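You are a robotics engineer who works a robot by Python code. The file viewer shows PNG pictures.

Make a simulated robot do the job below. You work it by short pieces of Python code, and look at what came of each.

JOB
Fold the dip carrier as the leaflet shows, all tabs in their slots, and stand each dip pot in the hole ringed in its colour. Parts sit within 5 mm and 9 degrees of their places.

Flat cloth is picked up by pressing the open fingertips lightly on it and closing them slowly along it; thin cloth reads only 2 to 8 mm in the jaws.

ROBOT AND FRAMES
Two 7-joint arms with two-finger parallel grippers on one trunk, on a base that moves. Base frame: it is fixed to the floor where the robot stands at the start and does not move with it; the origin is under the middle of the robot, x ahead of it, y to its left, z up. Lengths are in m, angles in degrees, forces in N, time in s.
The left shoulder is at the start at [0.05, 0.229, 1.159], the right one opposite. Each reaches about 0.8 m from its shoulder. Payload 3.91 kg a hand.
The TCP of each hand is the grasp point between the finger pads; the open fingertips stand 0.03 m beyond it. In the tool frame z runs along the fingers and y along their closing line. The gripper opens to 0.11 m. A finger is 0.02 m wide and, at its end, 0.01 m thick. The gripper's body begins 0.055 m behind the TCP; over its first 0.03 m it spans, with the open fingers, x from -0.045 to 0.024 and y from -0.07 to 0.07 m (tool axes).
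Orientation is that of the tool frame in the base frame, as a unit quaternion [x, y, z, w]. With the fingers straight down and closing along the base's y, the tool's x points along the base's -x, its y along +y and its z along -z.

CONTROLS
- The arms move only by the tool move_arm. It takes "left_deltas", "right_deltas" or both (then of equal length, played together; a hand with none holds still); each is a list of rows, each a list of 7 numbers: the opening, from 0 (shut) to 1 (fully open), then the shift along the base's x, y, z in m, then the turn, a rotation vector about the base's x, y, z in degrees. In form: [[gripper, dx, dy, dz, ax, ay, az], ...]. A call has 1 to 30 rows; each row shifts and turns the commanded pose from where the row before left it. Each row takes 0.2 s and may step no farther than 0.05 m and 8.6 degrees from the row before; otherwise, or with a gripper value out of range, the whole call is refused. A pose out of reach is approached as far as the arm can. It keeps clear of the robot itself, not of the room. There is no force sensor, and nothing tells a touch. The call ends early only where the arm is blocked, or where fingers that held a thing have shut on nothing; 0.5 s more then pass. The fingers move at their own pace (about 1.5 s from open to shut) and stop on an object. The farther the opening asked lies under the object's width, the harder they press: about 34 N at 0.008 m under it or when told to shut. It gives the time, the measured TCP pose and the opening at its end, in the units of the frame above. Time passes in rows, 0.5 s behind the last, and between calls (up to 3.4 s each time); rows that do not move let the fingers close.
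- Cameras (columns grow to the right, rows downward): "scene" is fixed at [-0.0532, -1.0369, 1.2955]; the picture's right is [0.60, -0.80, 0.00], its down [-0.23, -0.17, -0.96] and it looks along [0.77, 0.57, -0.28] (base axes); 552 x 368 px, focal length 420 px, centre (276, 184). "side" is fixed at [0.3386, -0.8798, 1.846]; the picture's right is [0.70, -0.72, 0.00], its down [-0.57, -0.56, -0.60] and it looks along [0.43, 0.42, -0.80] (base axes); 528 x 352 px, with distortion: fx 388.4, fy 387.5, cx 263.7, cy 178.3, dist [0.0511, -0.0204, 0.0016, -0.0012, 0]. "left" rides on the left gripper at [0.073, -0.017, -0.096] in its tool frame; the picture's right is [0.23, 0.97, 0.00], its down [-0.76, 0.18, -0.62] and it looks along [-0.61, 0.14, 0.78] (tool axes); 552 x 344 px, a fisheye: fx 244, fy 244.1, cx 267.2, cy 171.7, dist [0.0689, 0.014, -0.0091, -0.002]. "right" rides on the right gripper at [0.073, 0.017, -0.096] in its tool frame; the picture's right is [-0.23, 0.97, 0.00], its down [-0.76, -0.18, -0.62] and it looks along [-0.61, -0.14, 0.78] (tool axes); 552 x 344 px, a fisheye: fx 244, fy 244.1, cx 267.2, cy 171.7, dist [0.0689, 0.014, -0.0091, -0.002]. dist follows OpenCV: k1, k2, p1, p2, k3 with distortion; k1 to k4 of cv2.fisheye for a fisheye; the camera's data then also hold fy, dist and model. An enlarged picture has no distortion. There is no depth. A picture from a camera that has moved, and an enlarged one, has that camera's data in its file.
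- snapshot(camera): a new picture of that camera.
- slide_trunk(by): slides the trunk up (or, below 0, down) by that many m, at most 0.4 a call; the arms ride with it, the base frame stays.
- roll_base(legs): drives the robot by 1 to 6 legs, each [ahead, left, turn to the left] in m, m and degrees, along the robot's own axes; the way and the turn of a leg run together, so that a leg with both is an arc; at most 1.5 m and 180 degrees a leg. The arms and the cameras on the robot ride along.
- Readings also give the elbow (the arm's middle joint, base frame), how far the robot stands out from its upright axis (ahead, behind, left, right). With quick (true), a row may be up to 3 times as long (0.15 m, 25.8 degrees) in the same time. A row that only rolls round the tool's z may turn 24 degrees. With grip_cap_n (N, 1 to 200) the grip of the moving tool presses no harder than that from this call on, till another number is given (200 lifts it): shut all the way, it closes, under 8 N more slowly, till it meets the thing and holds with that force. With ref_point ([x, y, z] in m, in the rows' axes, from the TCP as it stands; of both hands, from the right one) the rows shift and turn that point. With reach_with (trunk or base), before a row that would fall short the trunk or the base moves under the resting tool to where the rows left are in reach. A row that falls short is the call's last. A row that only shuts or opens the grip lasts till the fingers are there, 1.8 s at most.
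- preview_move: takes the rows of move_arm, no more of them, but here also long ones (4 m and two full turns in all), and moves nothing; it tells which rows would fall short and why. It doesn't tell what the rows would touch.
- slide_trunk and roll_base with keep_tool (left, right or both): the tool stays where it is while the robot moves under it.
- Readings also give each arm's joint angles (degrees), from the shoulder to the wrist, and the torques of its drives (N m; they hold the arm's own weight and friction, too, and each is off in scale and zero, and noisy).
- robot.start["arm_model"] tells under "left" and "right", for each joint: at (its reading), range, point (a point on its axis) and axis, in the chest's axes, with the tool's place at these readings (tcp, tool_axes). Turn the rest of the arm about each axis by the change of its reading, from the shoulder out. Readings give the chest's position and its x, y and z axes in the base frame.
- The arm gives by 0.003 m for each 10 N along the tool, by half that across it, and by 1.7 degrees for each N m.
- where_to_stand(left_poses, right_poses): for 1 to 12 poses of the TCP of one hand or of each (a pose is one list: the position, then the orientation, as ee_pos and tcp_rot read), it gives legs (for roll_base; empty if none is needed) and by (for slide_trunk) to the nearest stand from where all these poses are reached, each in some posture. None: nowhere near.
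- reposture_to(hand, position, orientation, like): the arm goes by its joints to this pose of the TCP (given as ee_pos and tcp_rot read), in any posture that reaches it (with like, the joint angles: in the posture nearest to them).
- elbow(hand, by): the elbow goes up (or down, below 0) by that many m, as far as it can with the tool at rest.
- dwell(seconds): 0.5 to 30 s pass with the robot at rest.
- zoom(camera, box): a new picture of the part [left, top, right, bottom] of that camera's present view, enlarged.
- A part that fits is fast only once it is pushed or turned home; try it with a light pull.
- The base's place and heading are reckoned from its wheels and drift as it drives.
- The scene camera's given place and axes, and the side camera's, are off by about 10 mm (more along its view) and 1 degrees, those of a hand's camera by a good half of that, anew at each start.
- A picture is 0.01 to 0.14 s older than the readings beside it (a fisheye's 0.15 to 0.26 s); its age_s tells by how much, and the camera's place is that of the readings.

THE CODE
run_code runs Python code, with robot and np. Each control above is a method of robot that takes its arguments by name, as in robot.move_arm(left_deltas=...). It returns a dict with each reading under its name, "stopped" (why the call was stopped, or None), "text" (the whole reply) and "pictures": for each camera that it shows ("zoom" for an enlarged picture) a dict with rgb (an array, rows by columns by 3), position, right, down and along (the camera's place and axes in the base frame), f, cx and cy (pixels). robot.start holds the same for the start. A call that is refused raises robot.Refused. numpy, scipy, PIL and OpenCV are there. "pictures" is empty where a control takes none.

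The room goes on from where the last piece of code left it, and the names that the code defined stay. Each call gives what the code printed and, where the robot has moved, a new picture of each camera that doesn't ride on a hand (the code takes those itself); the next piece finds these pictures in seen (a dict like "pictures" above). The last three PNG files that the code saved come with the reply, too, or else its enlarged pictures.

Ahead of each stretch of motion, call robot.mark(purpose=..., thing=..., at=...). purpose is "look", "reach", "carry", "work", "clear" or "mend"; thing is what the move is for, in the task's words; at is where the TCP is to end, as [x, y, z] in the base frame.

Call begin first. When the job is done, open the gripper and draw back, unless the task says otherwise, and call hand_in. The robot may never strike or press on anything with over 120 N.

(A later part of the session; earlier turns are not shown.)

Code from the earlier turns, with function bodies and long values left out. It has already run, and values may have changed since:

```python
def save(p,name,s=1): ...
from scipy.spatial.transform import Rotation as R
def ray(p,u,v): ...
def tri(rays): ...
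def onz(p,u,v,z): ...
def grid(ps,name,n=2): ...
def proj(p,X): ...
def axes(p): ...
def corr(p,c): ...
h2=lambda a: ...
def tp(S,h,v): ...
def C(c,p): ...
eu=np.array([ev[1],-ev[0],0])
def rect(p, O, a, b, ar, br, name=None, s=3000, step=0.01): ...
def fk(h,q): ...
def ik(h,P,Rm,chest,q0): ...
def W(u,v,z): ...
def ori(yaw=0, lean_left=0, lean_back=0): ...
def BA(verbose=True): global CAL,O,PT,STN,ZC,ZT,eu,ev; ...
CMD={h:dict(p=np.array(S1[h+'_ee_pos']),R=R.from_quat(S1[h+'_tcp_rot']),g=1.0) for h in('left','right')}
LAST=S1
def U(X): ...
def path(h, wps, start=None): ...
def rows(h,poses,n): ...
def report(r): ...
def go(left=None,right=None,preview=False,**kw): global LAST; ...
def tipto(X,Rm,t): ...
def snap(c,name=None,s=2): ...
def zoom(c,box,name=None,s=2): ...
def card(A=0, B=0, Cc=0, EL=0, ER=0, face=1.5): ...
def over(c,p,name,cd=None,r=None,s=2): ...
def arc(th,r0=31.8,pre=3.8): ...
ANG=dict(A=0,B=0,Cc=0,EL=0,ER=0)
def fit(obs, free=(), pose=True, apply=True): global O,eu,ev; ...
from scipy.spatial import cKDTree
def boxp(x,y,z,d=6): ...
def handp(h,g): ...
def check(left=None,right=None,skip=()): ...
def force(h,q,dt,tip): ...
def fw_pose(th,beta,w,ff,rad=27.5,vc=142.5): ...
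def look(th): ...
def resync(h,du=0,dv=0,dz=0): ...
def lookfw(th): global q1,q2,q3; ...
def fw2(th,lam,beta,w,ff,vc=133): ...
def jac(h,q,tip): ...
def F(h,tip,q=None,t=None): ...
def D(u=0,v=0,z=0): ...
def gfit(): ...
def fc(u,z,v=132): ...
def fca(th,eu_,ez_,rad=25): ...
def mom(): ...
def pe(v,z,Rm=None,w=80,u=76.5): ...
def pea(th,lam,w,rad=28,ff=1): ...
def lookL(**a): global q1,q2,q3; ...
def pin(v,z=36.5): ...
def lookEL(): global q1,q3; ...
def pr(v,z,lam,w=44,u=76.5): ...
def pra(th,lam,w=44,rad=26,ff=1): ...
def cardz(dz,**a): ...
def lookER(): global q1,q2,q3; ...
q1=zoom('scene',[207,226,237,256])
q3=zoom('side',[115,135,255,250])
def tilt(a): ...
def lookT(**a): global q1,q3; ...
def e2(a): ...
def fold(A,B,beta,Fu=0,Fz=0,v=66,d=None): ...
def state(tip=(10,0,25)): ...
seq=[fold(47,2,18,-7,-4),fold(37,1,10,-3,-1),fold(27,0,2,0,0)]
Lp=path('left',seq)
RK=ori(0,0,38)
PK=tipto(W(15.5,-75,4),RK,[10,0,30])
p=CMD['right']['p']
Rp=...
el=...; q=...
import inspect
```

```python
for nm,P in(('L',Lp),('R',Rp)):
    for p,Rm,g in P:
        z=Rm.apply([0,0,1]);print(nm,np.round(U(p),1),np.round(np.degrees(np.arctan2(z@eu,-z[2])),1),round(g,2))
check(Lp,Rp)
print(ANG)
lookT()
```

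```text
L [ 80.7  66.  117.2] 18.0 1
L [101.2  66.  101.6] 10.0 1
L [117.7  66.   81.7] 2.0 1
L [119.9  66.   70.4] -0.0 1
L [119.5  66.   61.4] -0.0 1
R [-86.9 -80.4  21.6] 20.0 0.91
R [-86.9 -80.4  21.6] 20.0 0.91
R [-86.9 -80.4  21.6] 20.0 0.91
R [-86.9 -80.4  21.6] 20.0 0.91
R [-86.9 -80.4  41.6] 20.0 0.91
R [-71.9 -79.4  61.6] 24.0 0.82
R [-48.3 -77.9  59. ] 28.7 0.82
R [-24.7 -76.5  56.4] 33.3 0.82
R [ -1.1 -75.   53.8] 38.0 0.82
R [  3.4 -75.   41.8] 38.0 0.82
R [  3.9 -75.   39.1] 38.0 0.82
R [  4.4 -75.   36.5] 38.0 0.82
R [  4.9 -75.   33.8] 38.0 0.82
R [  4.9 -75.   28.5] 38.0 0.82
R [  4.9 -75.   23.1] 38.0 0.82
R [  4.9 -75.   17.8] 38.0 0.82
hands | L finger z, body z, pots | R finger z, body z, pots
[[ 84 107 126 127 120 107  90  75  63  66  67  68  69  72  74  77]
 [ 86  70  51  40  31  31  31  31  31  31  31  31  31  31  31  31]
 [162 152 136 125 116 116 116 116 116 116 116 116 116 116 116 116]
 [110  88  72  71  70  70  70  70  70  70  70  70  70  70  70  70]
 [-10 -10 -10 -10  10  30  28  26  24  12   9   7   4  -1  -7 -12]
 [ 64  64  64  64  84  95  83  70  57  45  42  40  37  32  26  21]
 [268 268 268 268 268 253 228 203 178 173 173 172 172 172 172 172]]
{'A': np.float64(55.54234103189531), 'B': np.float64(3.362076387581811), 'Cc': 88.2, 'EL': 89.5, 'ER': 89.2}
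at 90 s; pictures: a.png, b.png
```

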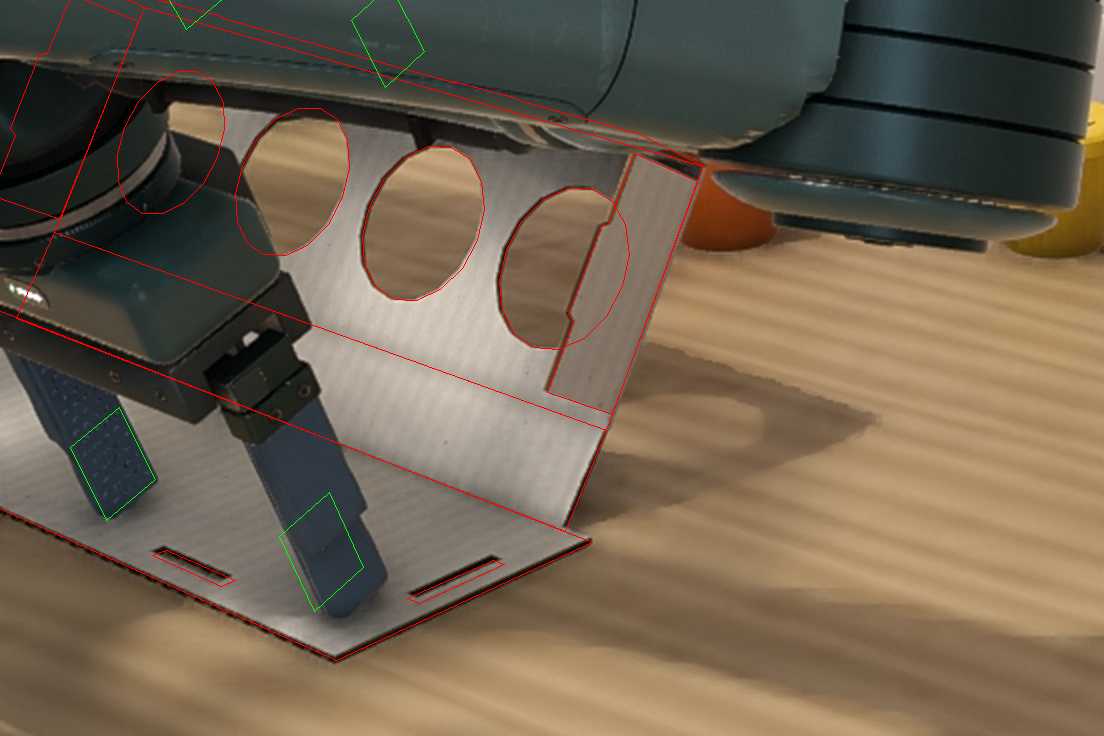

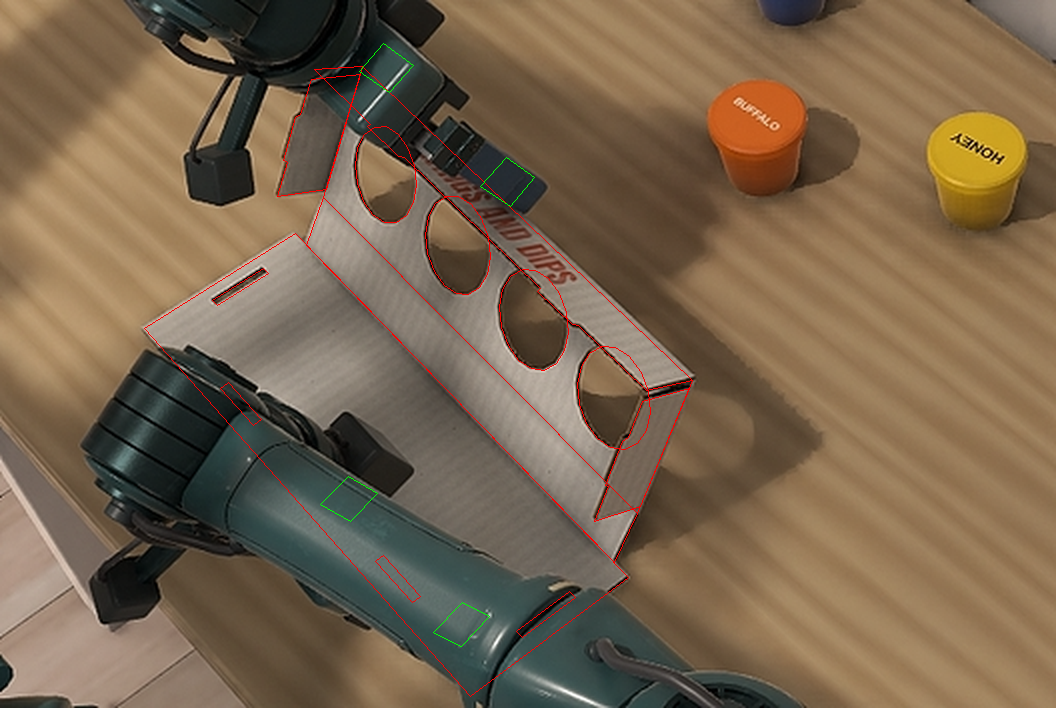

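```python
p,Rm,g=Rp[12]
f,b=handp('right',g);Bp=np.array([U(x) for x in Rm.apply(b)+p])
r=np.hypot(Bp[:,0],Bp[:,2]-2.3);an=np.degrees(np.arctan2(Bp[:,2]-2.3,-Bp[:,0]))
for lim in(100,105,110,120): print(lim,an[r<lim].min())
# top at B=92: clearance of the right hand to the top and front wall
Fp=np.array([U(x) for x in Rm.apply(f)+p]);Al=np.vstack([Fp,Bp])
for B in(80,90,95):
    cd=card(0,B,88,89,89,face=1.5);c=cd['front']
    seg=np.linspace(c[0],c[3],30)[:,[0,2]];seg2=np.linspace(cd['top'][0],cd['top'][1],60)[:,[0,2]]
    print(B,cKDTree(Al[:,[0,2]]).query(seg)[0].min(),cKDTree(Al[:,[0,2]]).query(seg2)[0].min(),Al[:,1].min())
```

```text
100 51.448516070649774
105 51.448516070649774
110 31.65871743496276
120 20.76343124524878
80 18.41977940813924 2.9484764235961602 -139.0
90 8.798657605573908 0.3465472652927351 -139.0
95 6.109022461506795 0.9589444839258146 -139.0
at 90 s; pictures: none, as the robot has not moved
```

```python
robot.mark(purpose='work',thing='dip carrier: hold the back wall flat to fold the top panel',at=[float(x) for x in Rp[-1][0]])
go(Lp,Rp)
print(F('left',(10,0,10)),F('right',(10,0,30)))
print(U(tp(LAST,'right',[.01,0,.03])),U(tp(LAST,'right',[-.01,0,.03])))
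lookT(A=0,B=20)
```

```text
left tcp uvz [120.2  66.   62.1] err mm [0.7 0.  0.7] rot err [ 0.3 -0.2  0.2] w 0.1101 
   q [75.3, 8.2, -75.4, 67.6, -108.5, 95.7, -125.9] tq [13.64, -0.85, 7.11, 2.08, 0.07, 0.09, 0.2] el [0.5761, 0.0854, 1.0872]
right tcp uvz [  5.7 -76.5  32.4] err mm [ 0.8 -1.5 14.6] rot err [-0.  -1.7 -0.3] w 0.09 
   q [74.0, 39.5, -101.4, 130.4, -152.9, 88.1, -79.8] tq [-1.26, 0.32, -4.4, -0.9, 2.84, -1.48, 0.21] el [0.5204, -0.5796, 1.0874]
t 93.5 stopped None
(array([-1.3,  0.1, -0.4]), array([ 0.27, -0.01, -0.19, -0.27,  0.01,  0.  ,  0.06])) (array([  3.8,   4.1, -33.3]), array([ 0.5 , -0.56,  0.07, -0.52,  0.03, -0.02, -0.19]))
[ 17.1732 -76.5678   2.9321] [ 32.5695 -76.6513  15.6972]
at 93 s; pictures: scene, side, a.png, b.png
```

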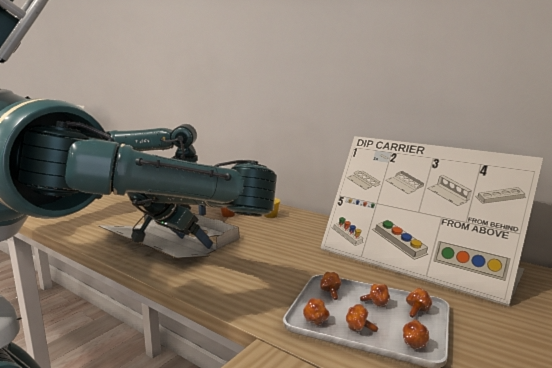

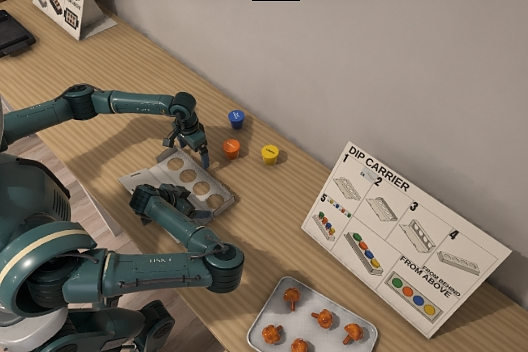

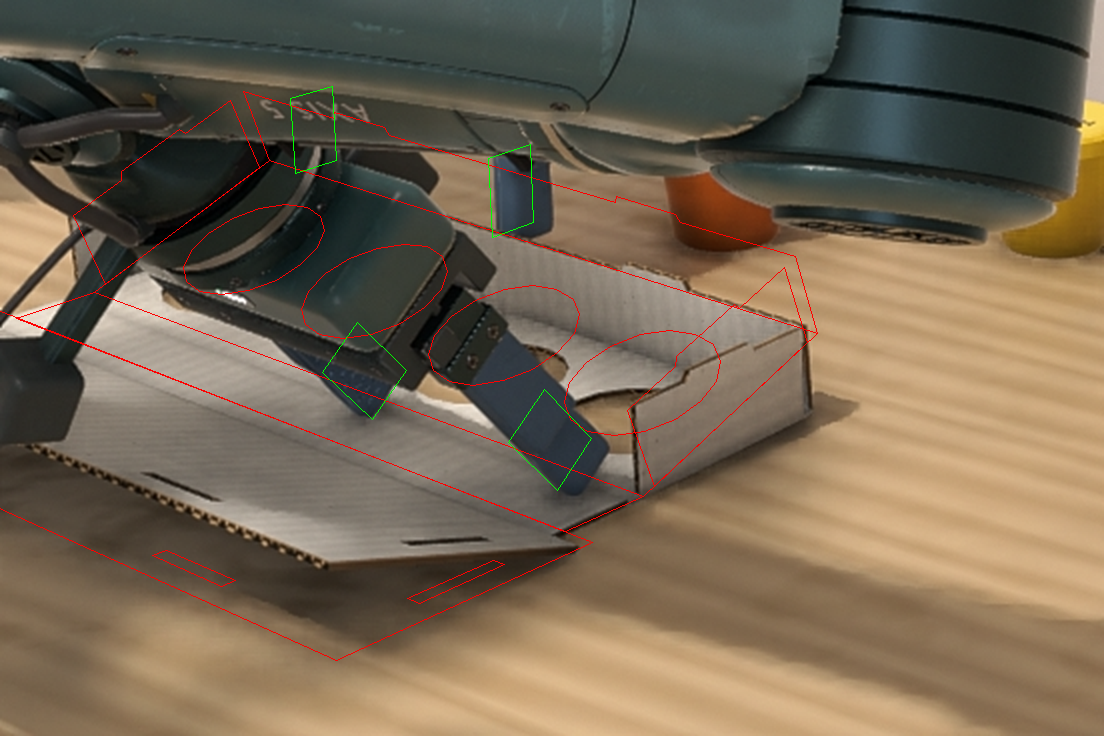

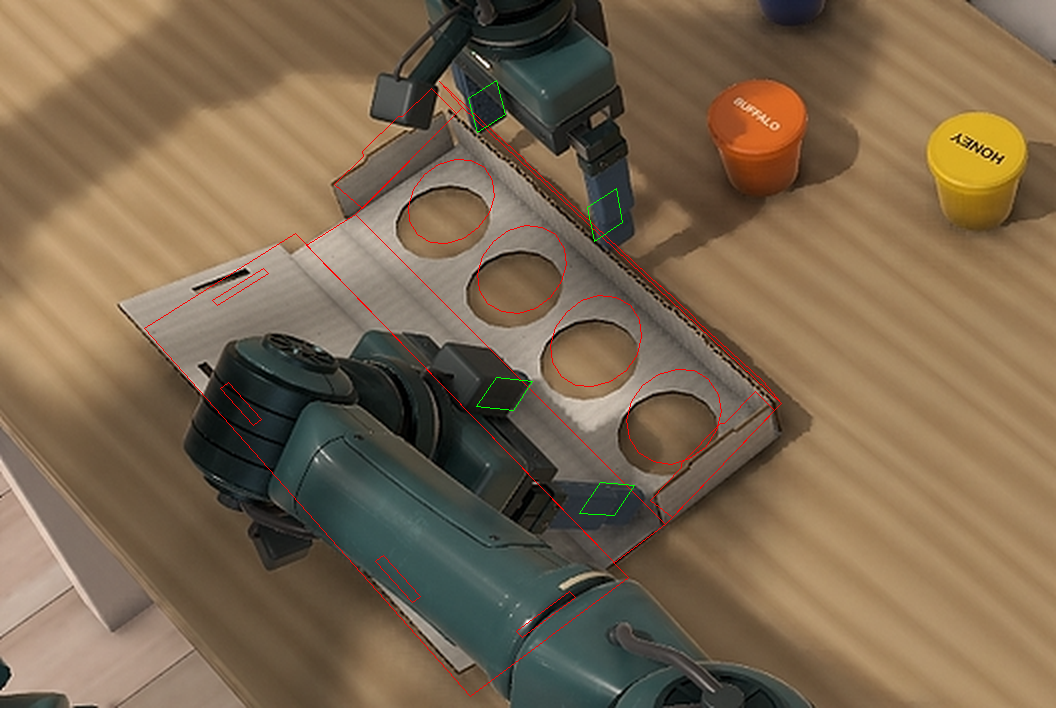

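```python
ANG.update(A=0,B=4)
pl=snap('left','l.png');over('left',pl,'l.png',card(face=0,**ANG),LAST)
q1=zoom('scene',[150,185,262,280]);over('scene',q1,'a.png',{},None)
q3=zoom('side',[115,125,265,250]);over('side',q3,'b.png',{},None)
```

```text
at 93 s; pictures: l.png, a.png, b.png
```

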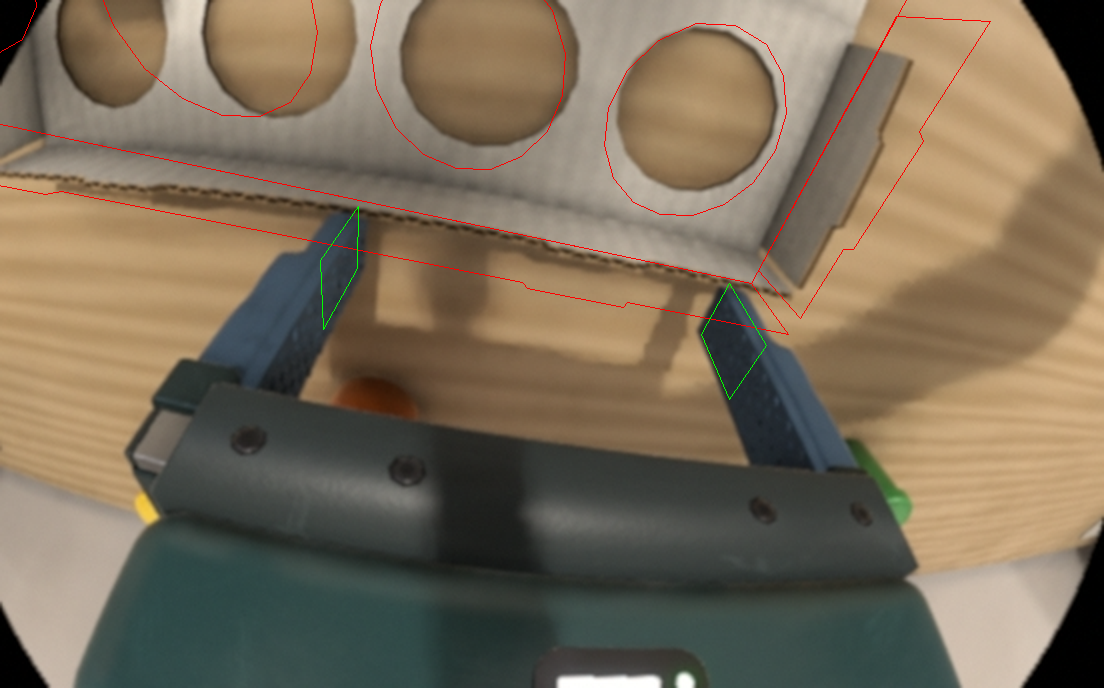

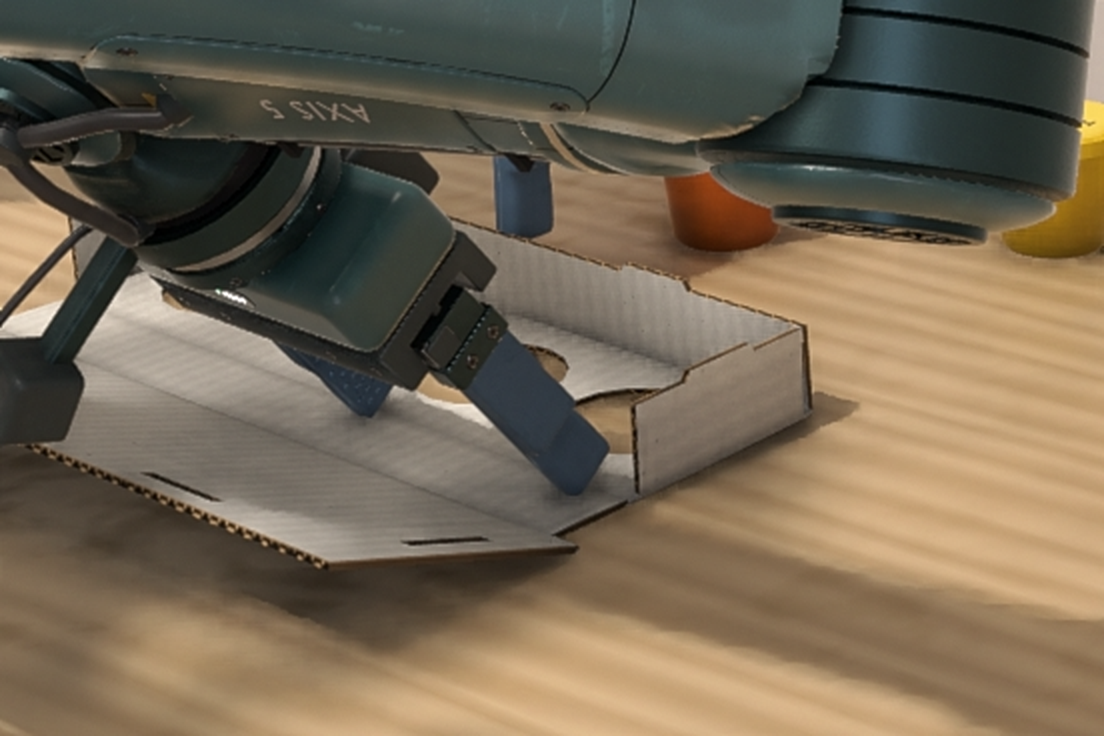

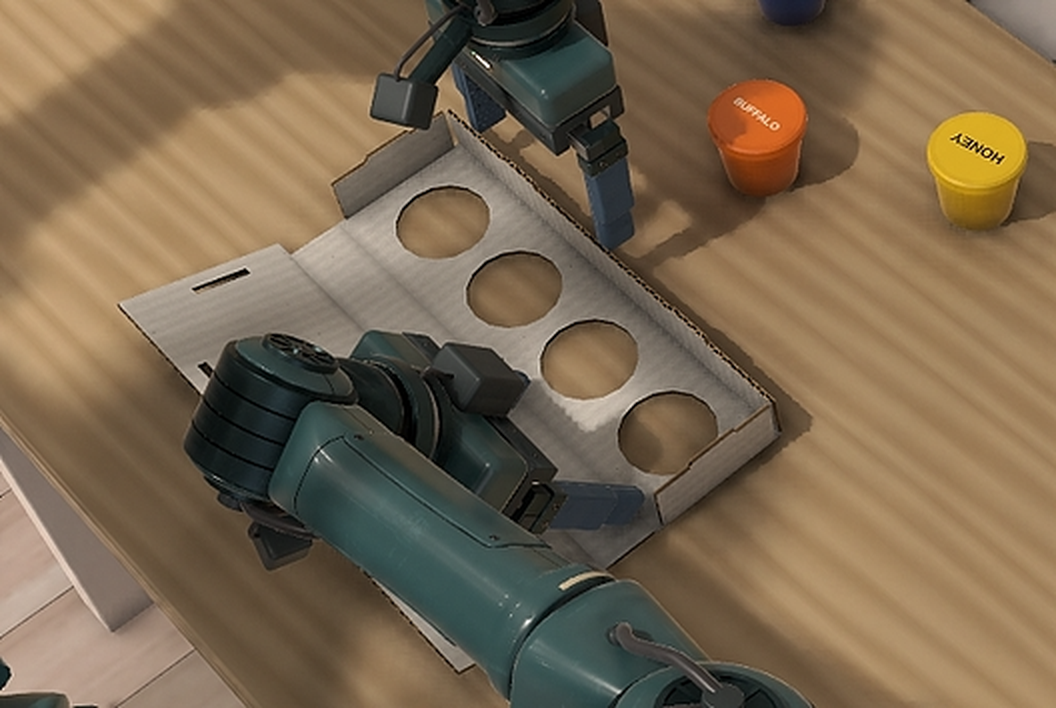

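```python
card0=card
def card(A=0,B=0,Cc=0,EL=0,ER=0,face=1.5,T=0):
    out=card0(A,B,Cc,EL,ER,face)
    if T:
        a0=np.array([-.4,0,1.5]);t=np.radians(-T);M=np.array([[np.cos(t),0,-np.sin(t)],[0,1,0],[np.sin(t),0,np.cos(t)]])
        for k in('base','sf1','sf-1','se1','se-1'): out[k]=[a0+M@(x-a0) for x in out[k]]
    return out
ANG['T']=19
obs=[('scene',q1,'base',1,1,(576,547)),('scene',q1,'base',0,1,(328,563)),('scene',q1,'end-1',1,-1,(639,404)),('scene',q1,'front',1,0,(805,325)),
('side',q3,'base',2,1,(278,243)),('side',q3,'base',3,1,(118,304)),('side',q3,'base',0,1,(458,671)),('side',q3,'end1',1,0,(333,184)),('side',q3,'end1',6,0,(440,113)),('side',q3,'front',10,0,(451,112)),('side',q3,'front',1,0,(775,400)),('side',q3,'end-1',1,0,(655,497)),
('left',pl,'end1',1,0,(911,60)),('left',pl,'end1',6,0,(801,288)),('left',pl,'front',10,0,(790,294)),('left',pl,'end1',0,1,(848,43))]
fit(obs,free=('B','T'))
over('left',pl,'l.png',card(face=1.5,**ANG),LAST)
lookT()
print(U(tp(LAST,'right',[.01,.05,.03])),U(tp(LAST,'right',[.01,-.05,.03])),U(tp(LAST,'right',[-.01,.055,.03])),U(tp(LAST,'right',[-.01,-.055,.03])))
print(U(tp(LAST,'left',[.01,.06,.03])),U(tp(LAST,'left',[.01,-.06,.03])))
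```

```text
shift [-7.4243  1.9426  0.842 ] {'B': 0.1, 'T': 16.6} res [  0.1  -2.8  -0.2   0.9  -0.3  -0.2   3.1  -0.1   0.7  -2.1   0.8  -1.4   0.4  -1.    0.8  -1.7   2.5  -1.5   1.5  -3.6   1.4  -1.7   0.5  -3.3
  12.9  -7.5 -12.2   7.  -11.6  11.2   6.4  -7.3]
[ 0.6259 -0.2103  0.8622] -1.6655969873273568
[ 24.4239 -28.873    2.9598] [  22.4584 -128.8537    2.9044] [ 39.9156 -24.1837  15.7277] [  37.7535 -134.1624   15.6667]
[119.3228 122.4784  32.4361] [118.0133   2.4877  31.7068]
at 93 s; pictures: l.png, a.png, b.png
```

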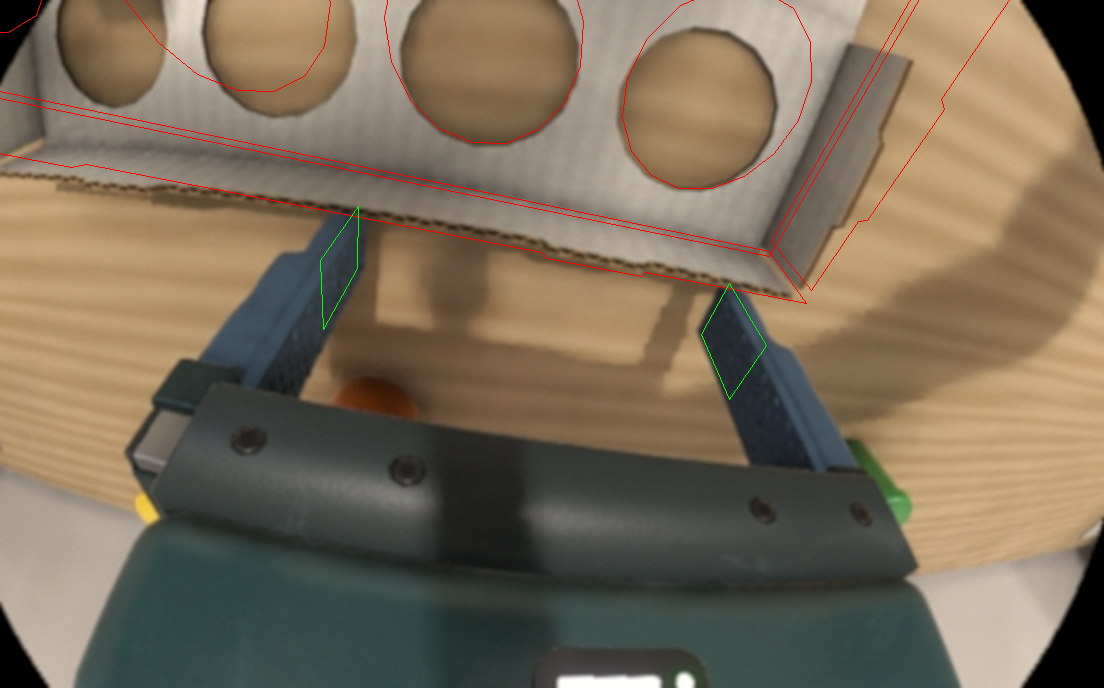

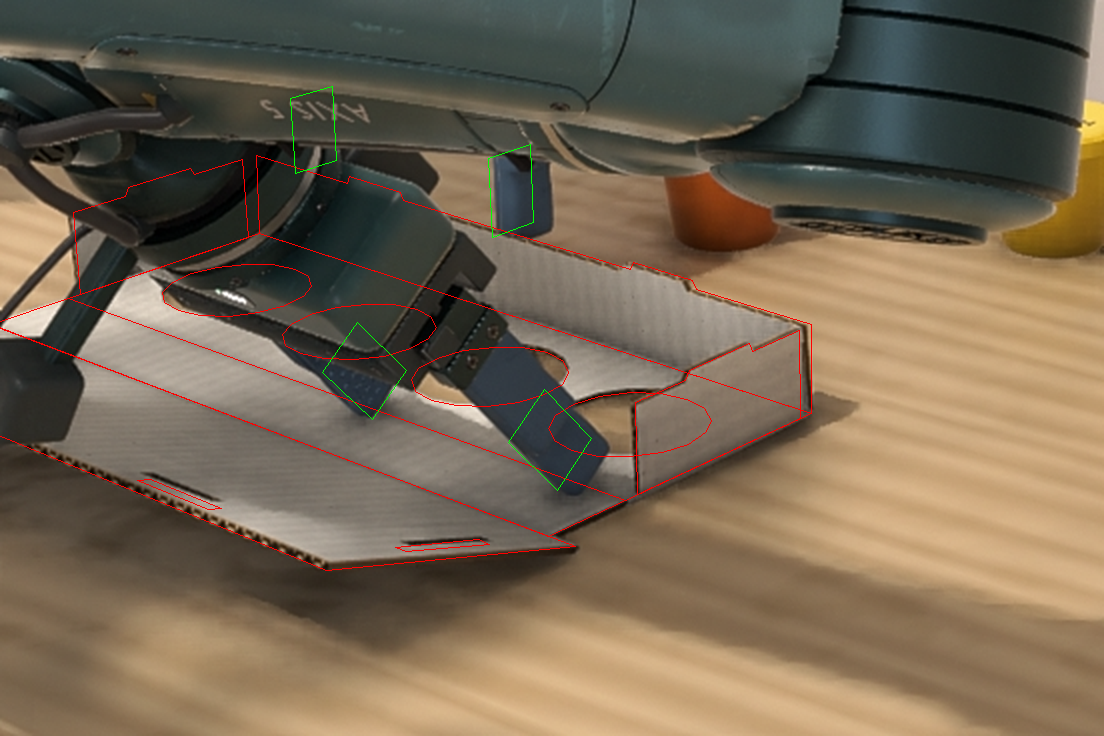

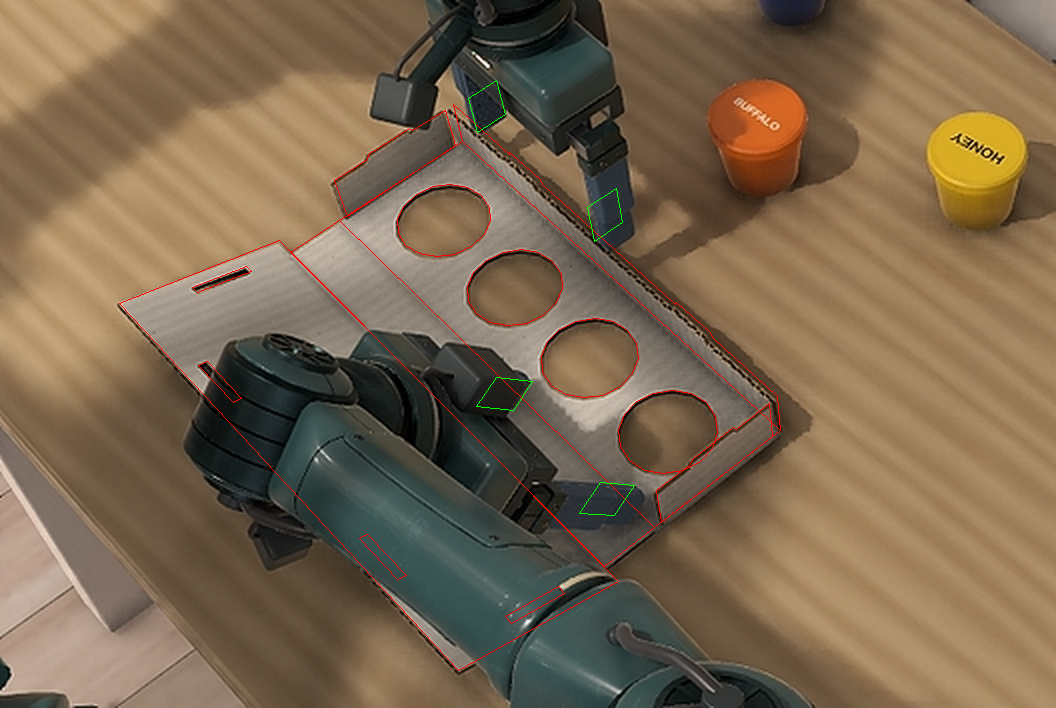

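```python
pl=zoom('left',[290,5,480,165]);print(pl['rgb'].shape,pl['f'])
fit(obs[:12],free=('B','T','Cc'))
over('left',pl,'l.png',card(face=1.5,**ANG),LAST)
over('left',pl,'l0.png',{},None)
```

```text
(552, 552, 3) 453.7
shift [-2.1447 -1.853   0.1235] {'B': 0.8, 'T': 17.6, 'Cc': 91.2} res [ 0.1 -1.   0.3  0.  -0.8  1.5  1.   0.5 -0.2 -0.  -0.2 -0.3  0.3  0.4 -0.5  0.5  1.1 -0.1 -1.  -1.5 -0.4  0.7 -0.1 -0.9]
[ 0.6237 -0.2121  0.8622] -1.5420855498709507
at 93 s; pictures: l.png, l0.png
```

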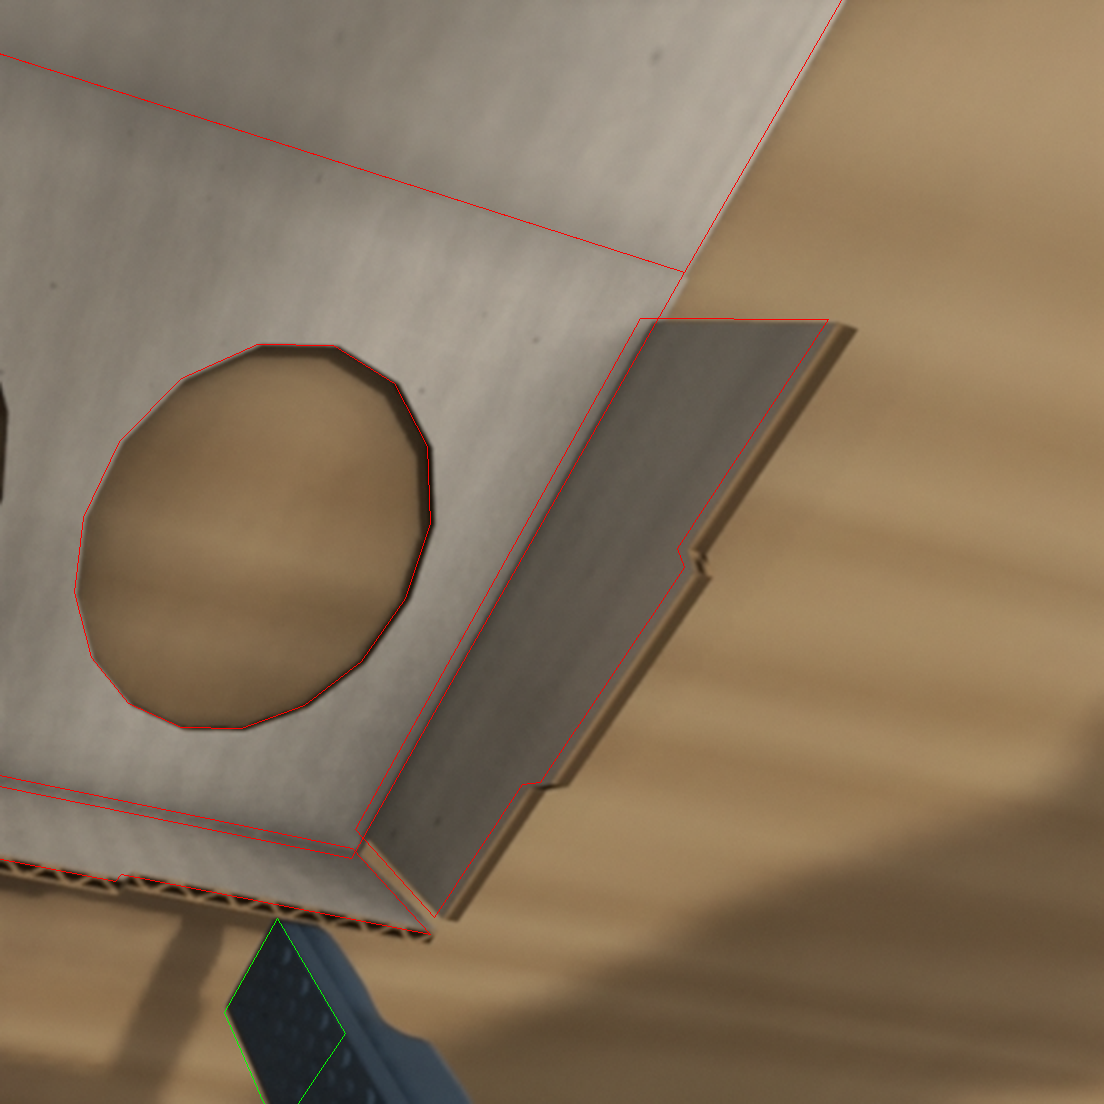

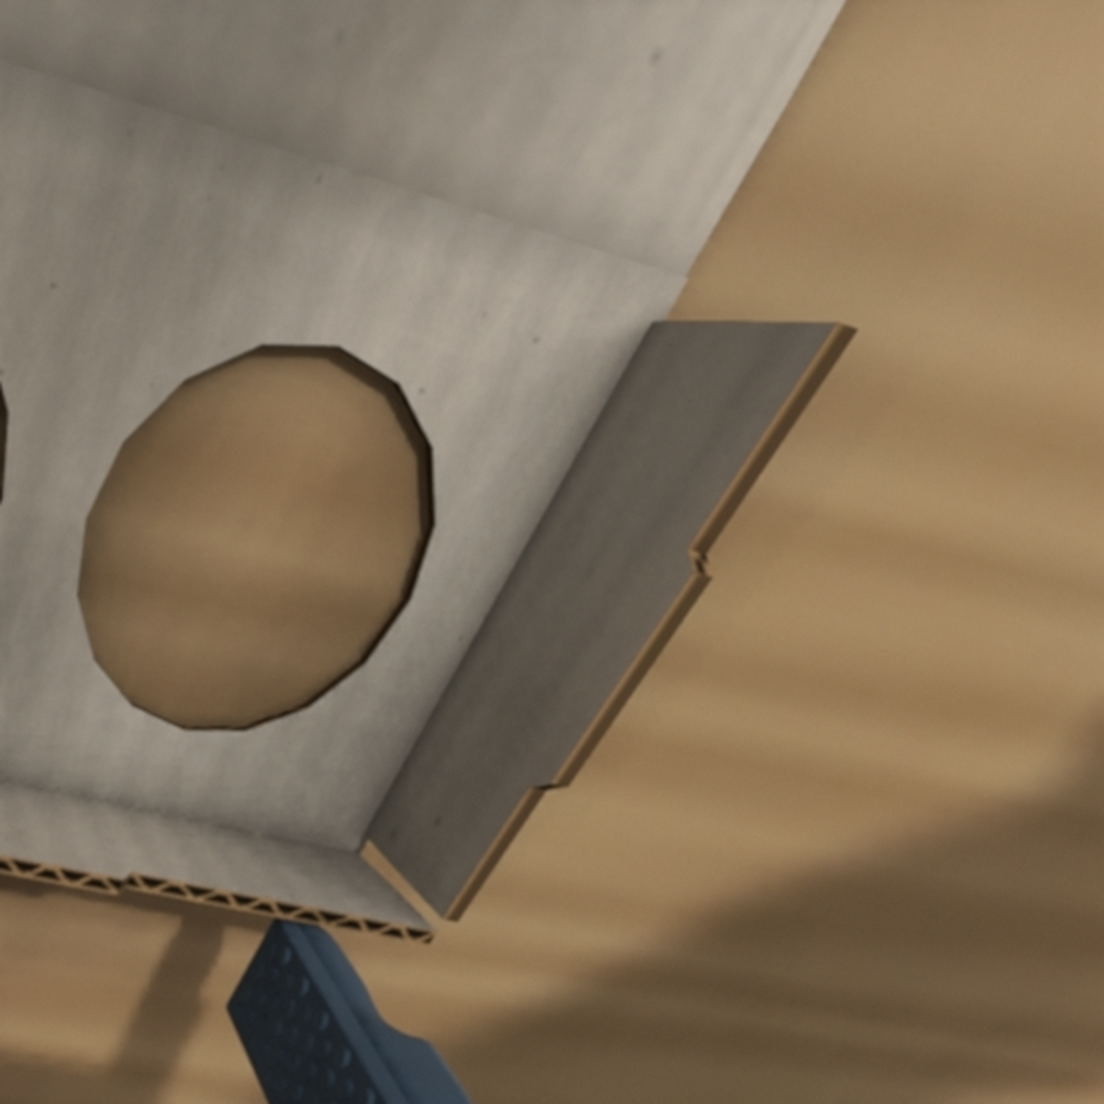

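```python
GAM=38;DT,LT=66,33.8;VE=144.1
def pin(A,B,g=0,rel=0,dl=0,Fu=0,Fz=0):
    ph=A+B;b=np.array([-.4,2.3])+33.5*e2(A);Rm=ori(0,0,ph-GAM-rel)
    gg=np.radians(GAM);c=b+(DT-17.5*np.sin(gg))*e2(ph)+(LT+dl-17.5*np.cos(gg))*e2(ph+90)
    return (tipto(W(c[0]+.35*Fu,VE,c[1]+.6*Fz),Rm,[0,0,17.5]),Rm,g,1)
p0=CMD['left']['p']
pre=pin(0,.8,.22,dl=37);gr=pin(0,.8,.16)
Lp=path('left',[(p0+D(2,4,12),ori(0,0,-4),.22,1),(pre[0],pre[1],.22,6),(gr[0]+D(0,0,8),gr[1],.22,2),(gr[0],gr[1],.16,1),(None,None,None,1)])
check(Lp,None)
print([np.round(U(p+Rm.apply([-.01,0,.03])),1).tolist() for p,Rm,g in Lp])
full=Lp+[pin(0,b)[:3] for b in np.arange(8,93,7)]
go(full,None,preview=True)
check(full[len(Lp):],None)
```

```text
hands | L finger z, body z, pots | R finger z, body z, pots
[[ 94 107 117 122 129 138 147 144 142 144 144]
 [ 43  42  42  42  42  43  44  30  15   7   7]
 [127 124 117 111 103  96  89  74  60  52  52]
 [ 75  86  87  90  94  98  93  85  77  73  73]
 [-12 -12 -12 -12 -12 -12 -12 -12 -12 -12 -12]
 [ 21  21  21  21  21  21  21  21  21  21  21]
 [172 172 172 172 172 172 172 172 172 172 172]]
[[140.0, 67.8, 42.8], [131.4, 80.5, 42.3], [122.7, 93.2, 42.1], [113.9, 105.9, 42.1], [105.2, 118.7, 42.5], [96.5, 131.4, 43.1], [87.9, 144.1, 44.1], [88.2, 144.1, 29.6], [88.4, 144.1, 15.1], [88.4, 144.1, 7.1], [88.4, 144.1, 7.1]]
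24 every row is in reach
hands | L finger z, body z, pots | R finger z, body z, pots
[[139 132 125 118 112 106 100  95  92  91  90  90  90]
 [ 14  21  27  33  38  41  43  44  45  45  44  43  41]
 [ 69  86 101 114 123 125 123 120 106  90  73  55  36]
 [ 88 101 115 130 145 160 175 180 186 191 197 203 209]
 [-12 -12 -12 -12 -12 -12 -12 -12 -12 -12 -12 -12 -12]
 [ 21  21  21  21  21  21  21  21  21  21  21  21  21]
 [172 172 172 172 172 172 172 172 172 172 172 172 172]]
at 93 s; pictures: scene, side
```

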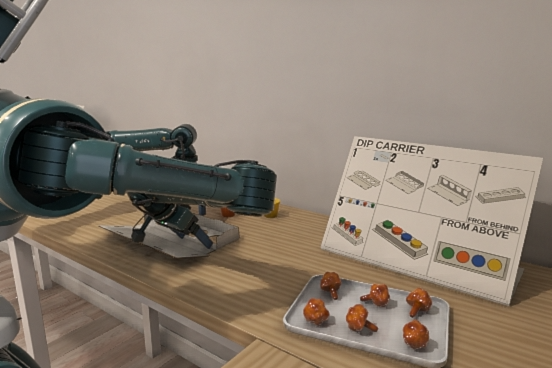

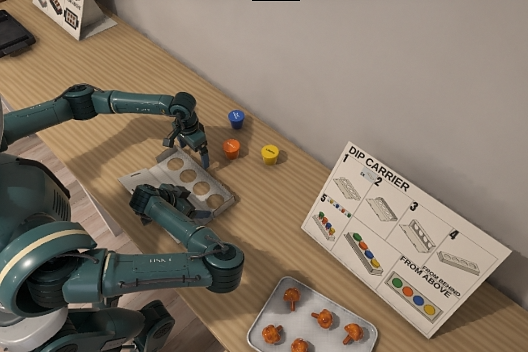

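```python
robot.mark(purpose='mend',thing='dip carrier: take the top panel anew by its left end flap',at=[float(x) for x in Lp[-1][0]])
go(Lp,None)
print(F('left',(0,0,17)))
pl=zoom('left',[200,100,340,240]);over('left',pl,'l.png',card(face=1.5,**ANG),LAST)
lookT()
```

```text
left tcp uvz [ 99.8 145.5  36. ] err mm [ 1.2  1.4 -1. ] rot err [ 0.2 -0.2  0.1] w 0.0175 
   q [79.1, 4.1, -91.3, 35.1, -75.9, 112.2, -148.0] tq [15.46, 0.37, 5.27, 0.8, 0.16, 0.39, 0.34] el [0.5821, 0.065, 1.0989]
right tcp uvz [ 13.9 -76.8  32.4] err mm [ 0.7 -1.5 14.6] rot err [-0.1 -1.9 -0.2] w 0.09 
   q [74.0, 39.5, -101.5, 130.5, -153.1, 88.2, -79.7] tq [-0.86, -0.15, -4.29, -1.16, 2.8, -1.71, 0.06] el [0.5204, -0.5796, 1.0874]
t 95.8 stopped None
(array([-0.1,  0.1, -0.1]), array([ 0.08, -0.62, -0.15, -0.6 , -0.01,  0.01, -0.08]))
at 96 s; pictures: scene, side, l.png, a.png, b.png
```

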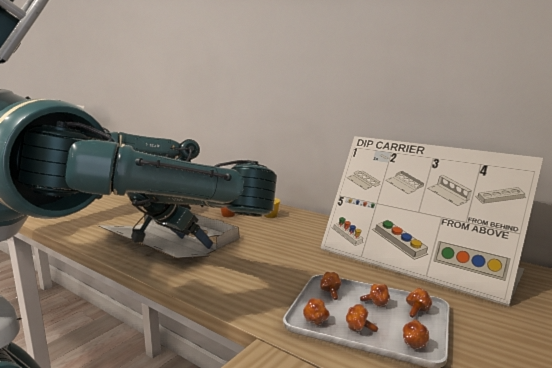

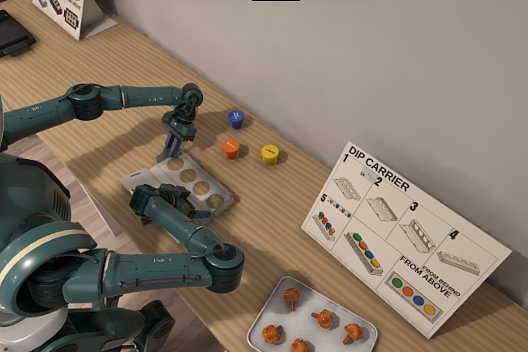

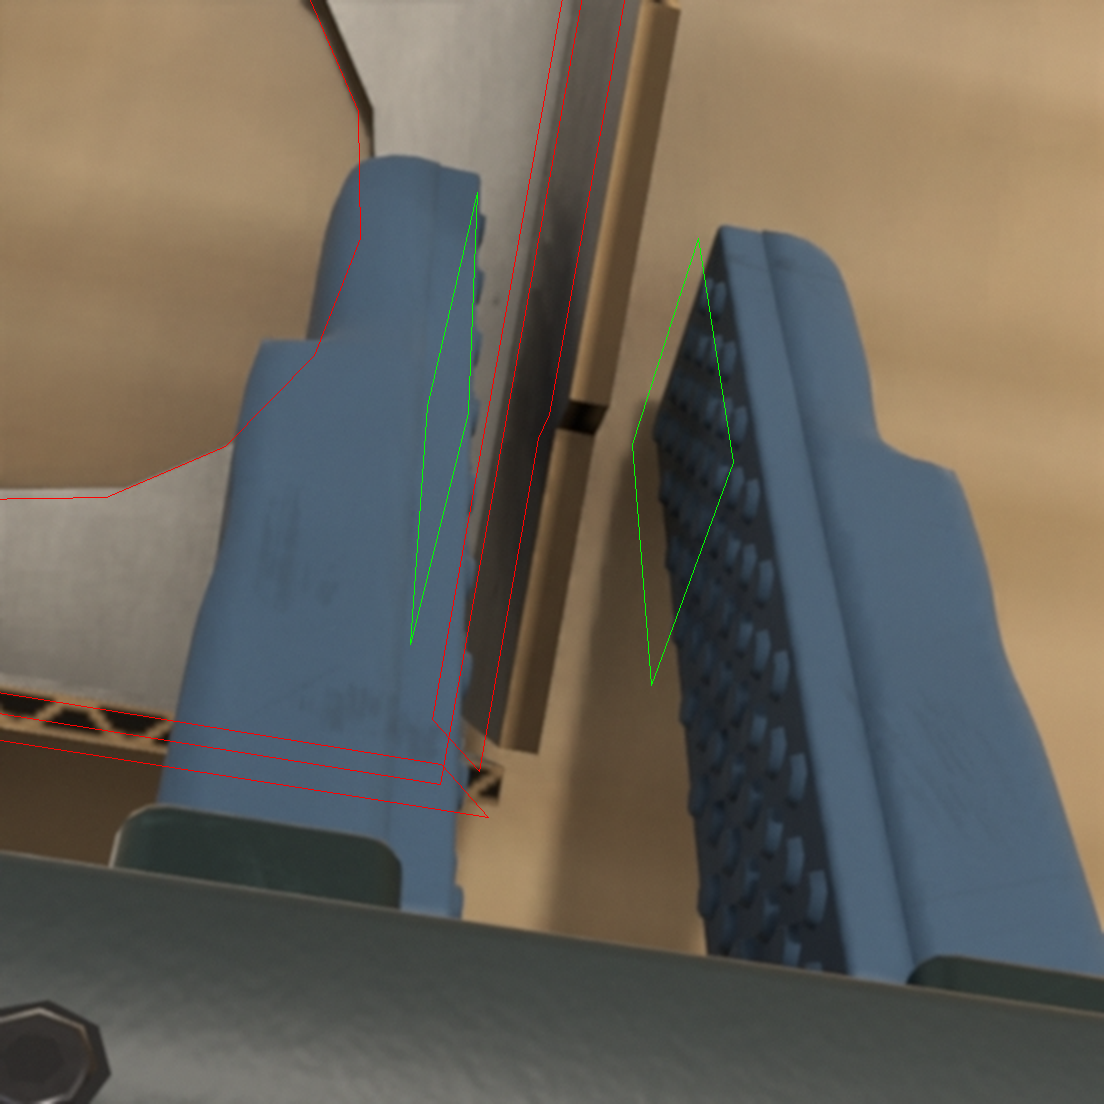

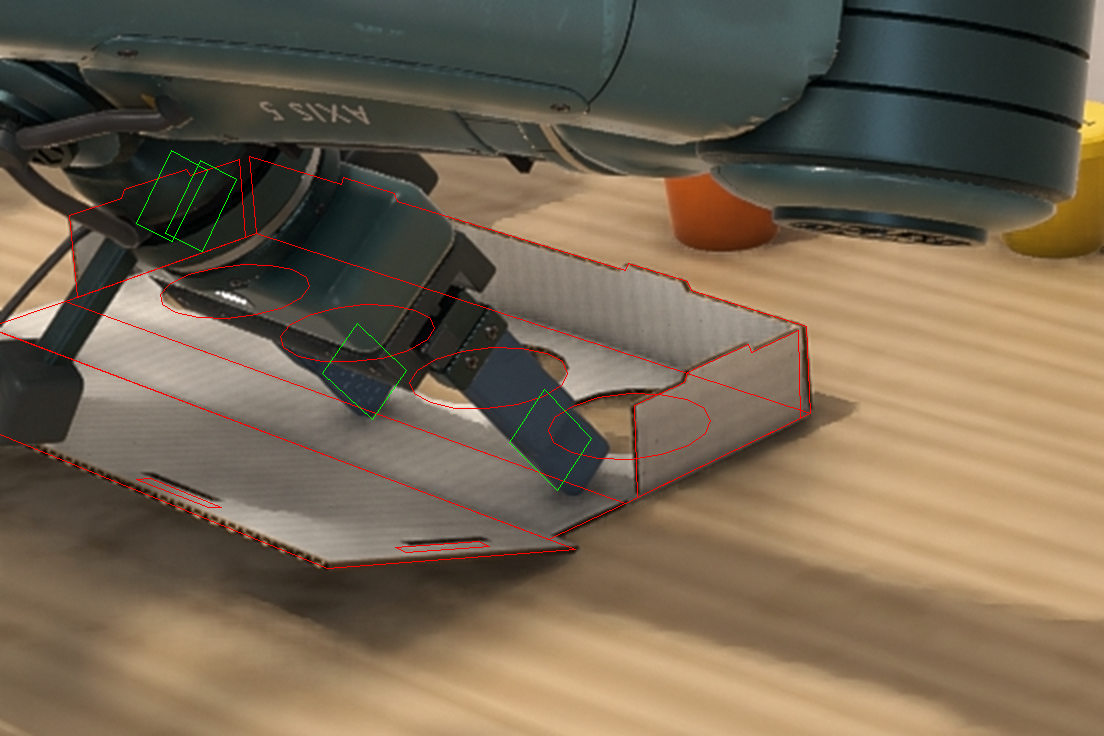

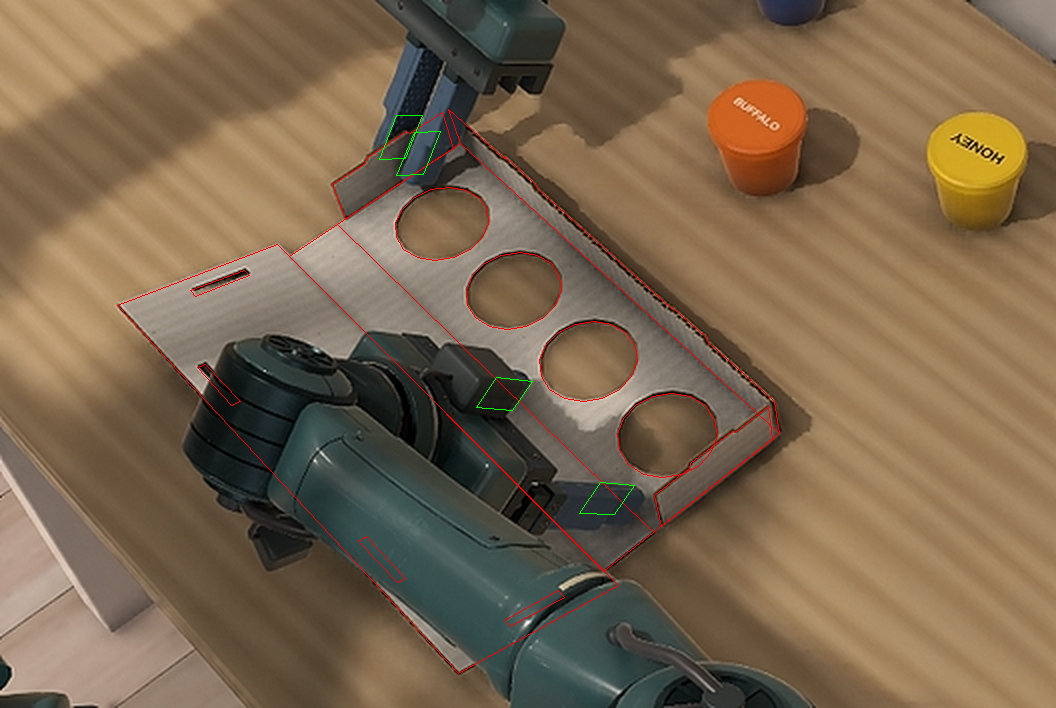

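```python
VE=143.2
g0=pin(0,.8,0)
Lp=path('left',[(g0[0],g0[1],.12,1),(None,None,0,1)]+[pin(0,b,Fu=-3*np.sin(np.radians(b+20)),Fz=2*np.cos(np.radians(b+20))) for b in(5,11,18,26,34,42,50,55)])
robot.mark(purpose='work',thing='dip carrier: fold the top panel up',at=[float(x) for x in Lp[-1][0]])
go(Lp,None)
print(F('left',(0,0,17)),F('right',(10,0,30)))
ANG['B']=55;ANG['Cc']=90
pl=zoom('left',[200,100,340,240]);over('left',pl,'l.png',card(face=1.5,**ANG),LAST)
lookT()
```

```text
left tcp uvz [ 43.4 144.   75.7] err mm [ 1.2  0.8 -0.4] rot err [-0.1 -0.2  0.4] w 0.0026 
   q [86.2, 34.9, -93.8, 113.7, -112.2, 82.4, -100.4] tq [10.61, -1.63, 7.91, 2.28, 0.72, -0.4, 0.31] el [0.5393, 0.2211, 1.139]
right tcp uvz [ 13.7 -76.7  32.4] err mm [ 0.5 -1.4 14.6] rot err [-0.2 -2.   0. ] w 0.09 
   q [74.0, 39.7, -101.5, 130.7, -153.2, 88.0, -79.9] tq [-1.11, -0.24, -3.78, -1.46, 2.62, -1.57, 0.23] el [0.5177, -0.5821, 1.0845]
t 98.7 stopped None
(array([-5.7, -2.3,  1.6]), array([-0.09,  0.22,  0.04,  0.13, -0.  , -0.01, -0.05])) (array([  5.1,   4.8, -33.2]), array([ 0.74, -0.15, -0.18, -0.21,  0.02, -0.03, -0.21]))
at 99 s; pictures: scene, side, l.png, a.png, b.png
```

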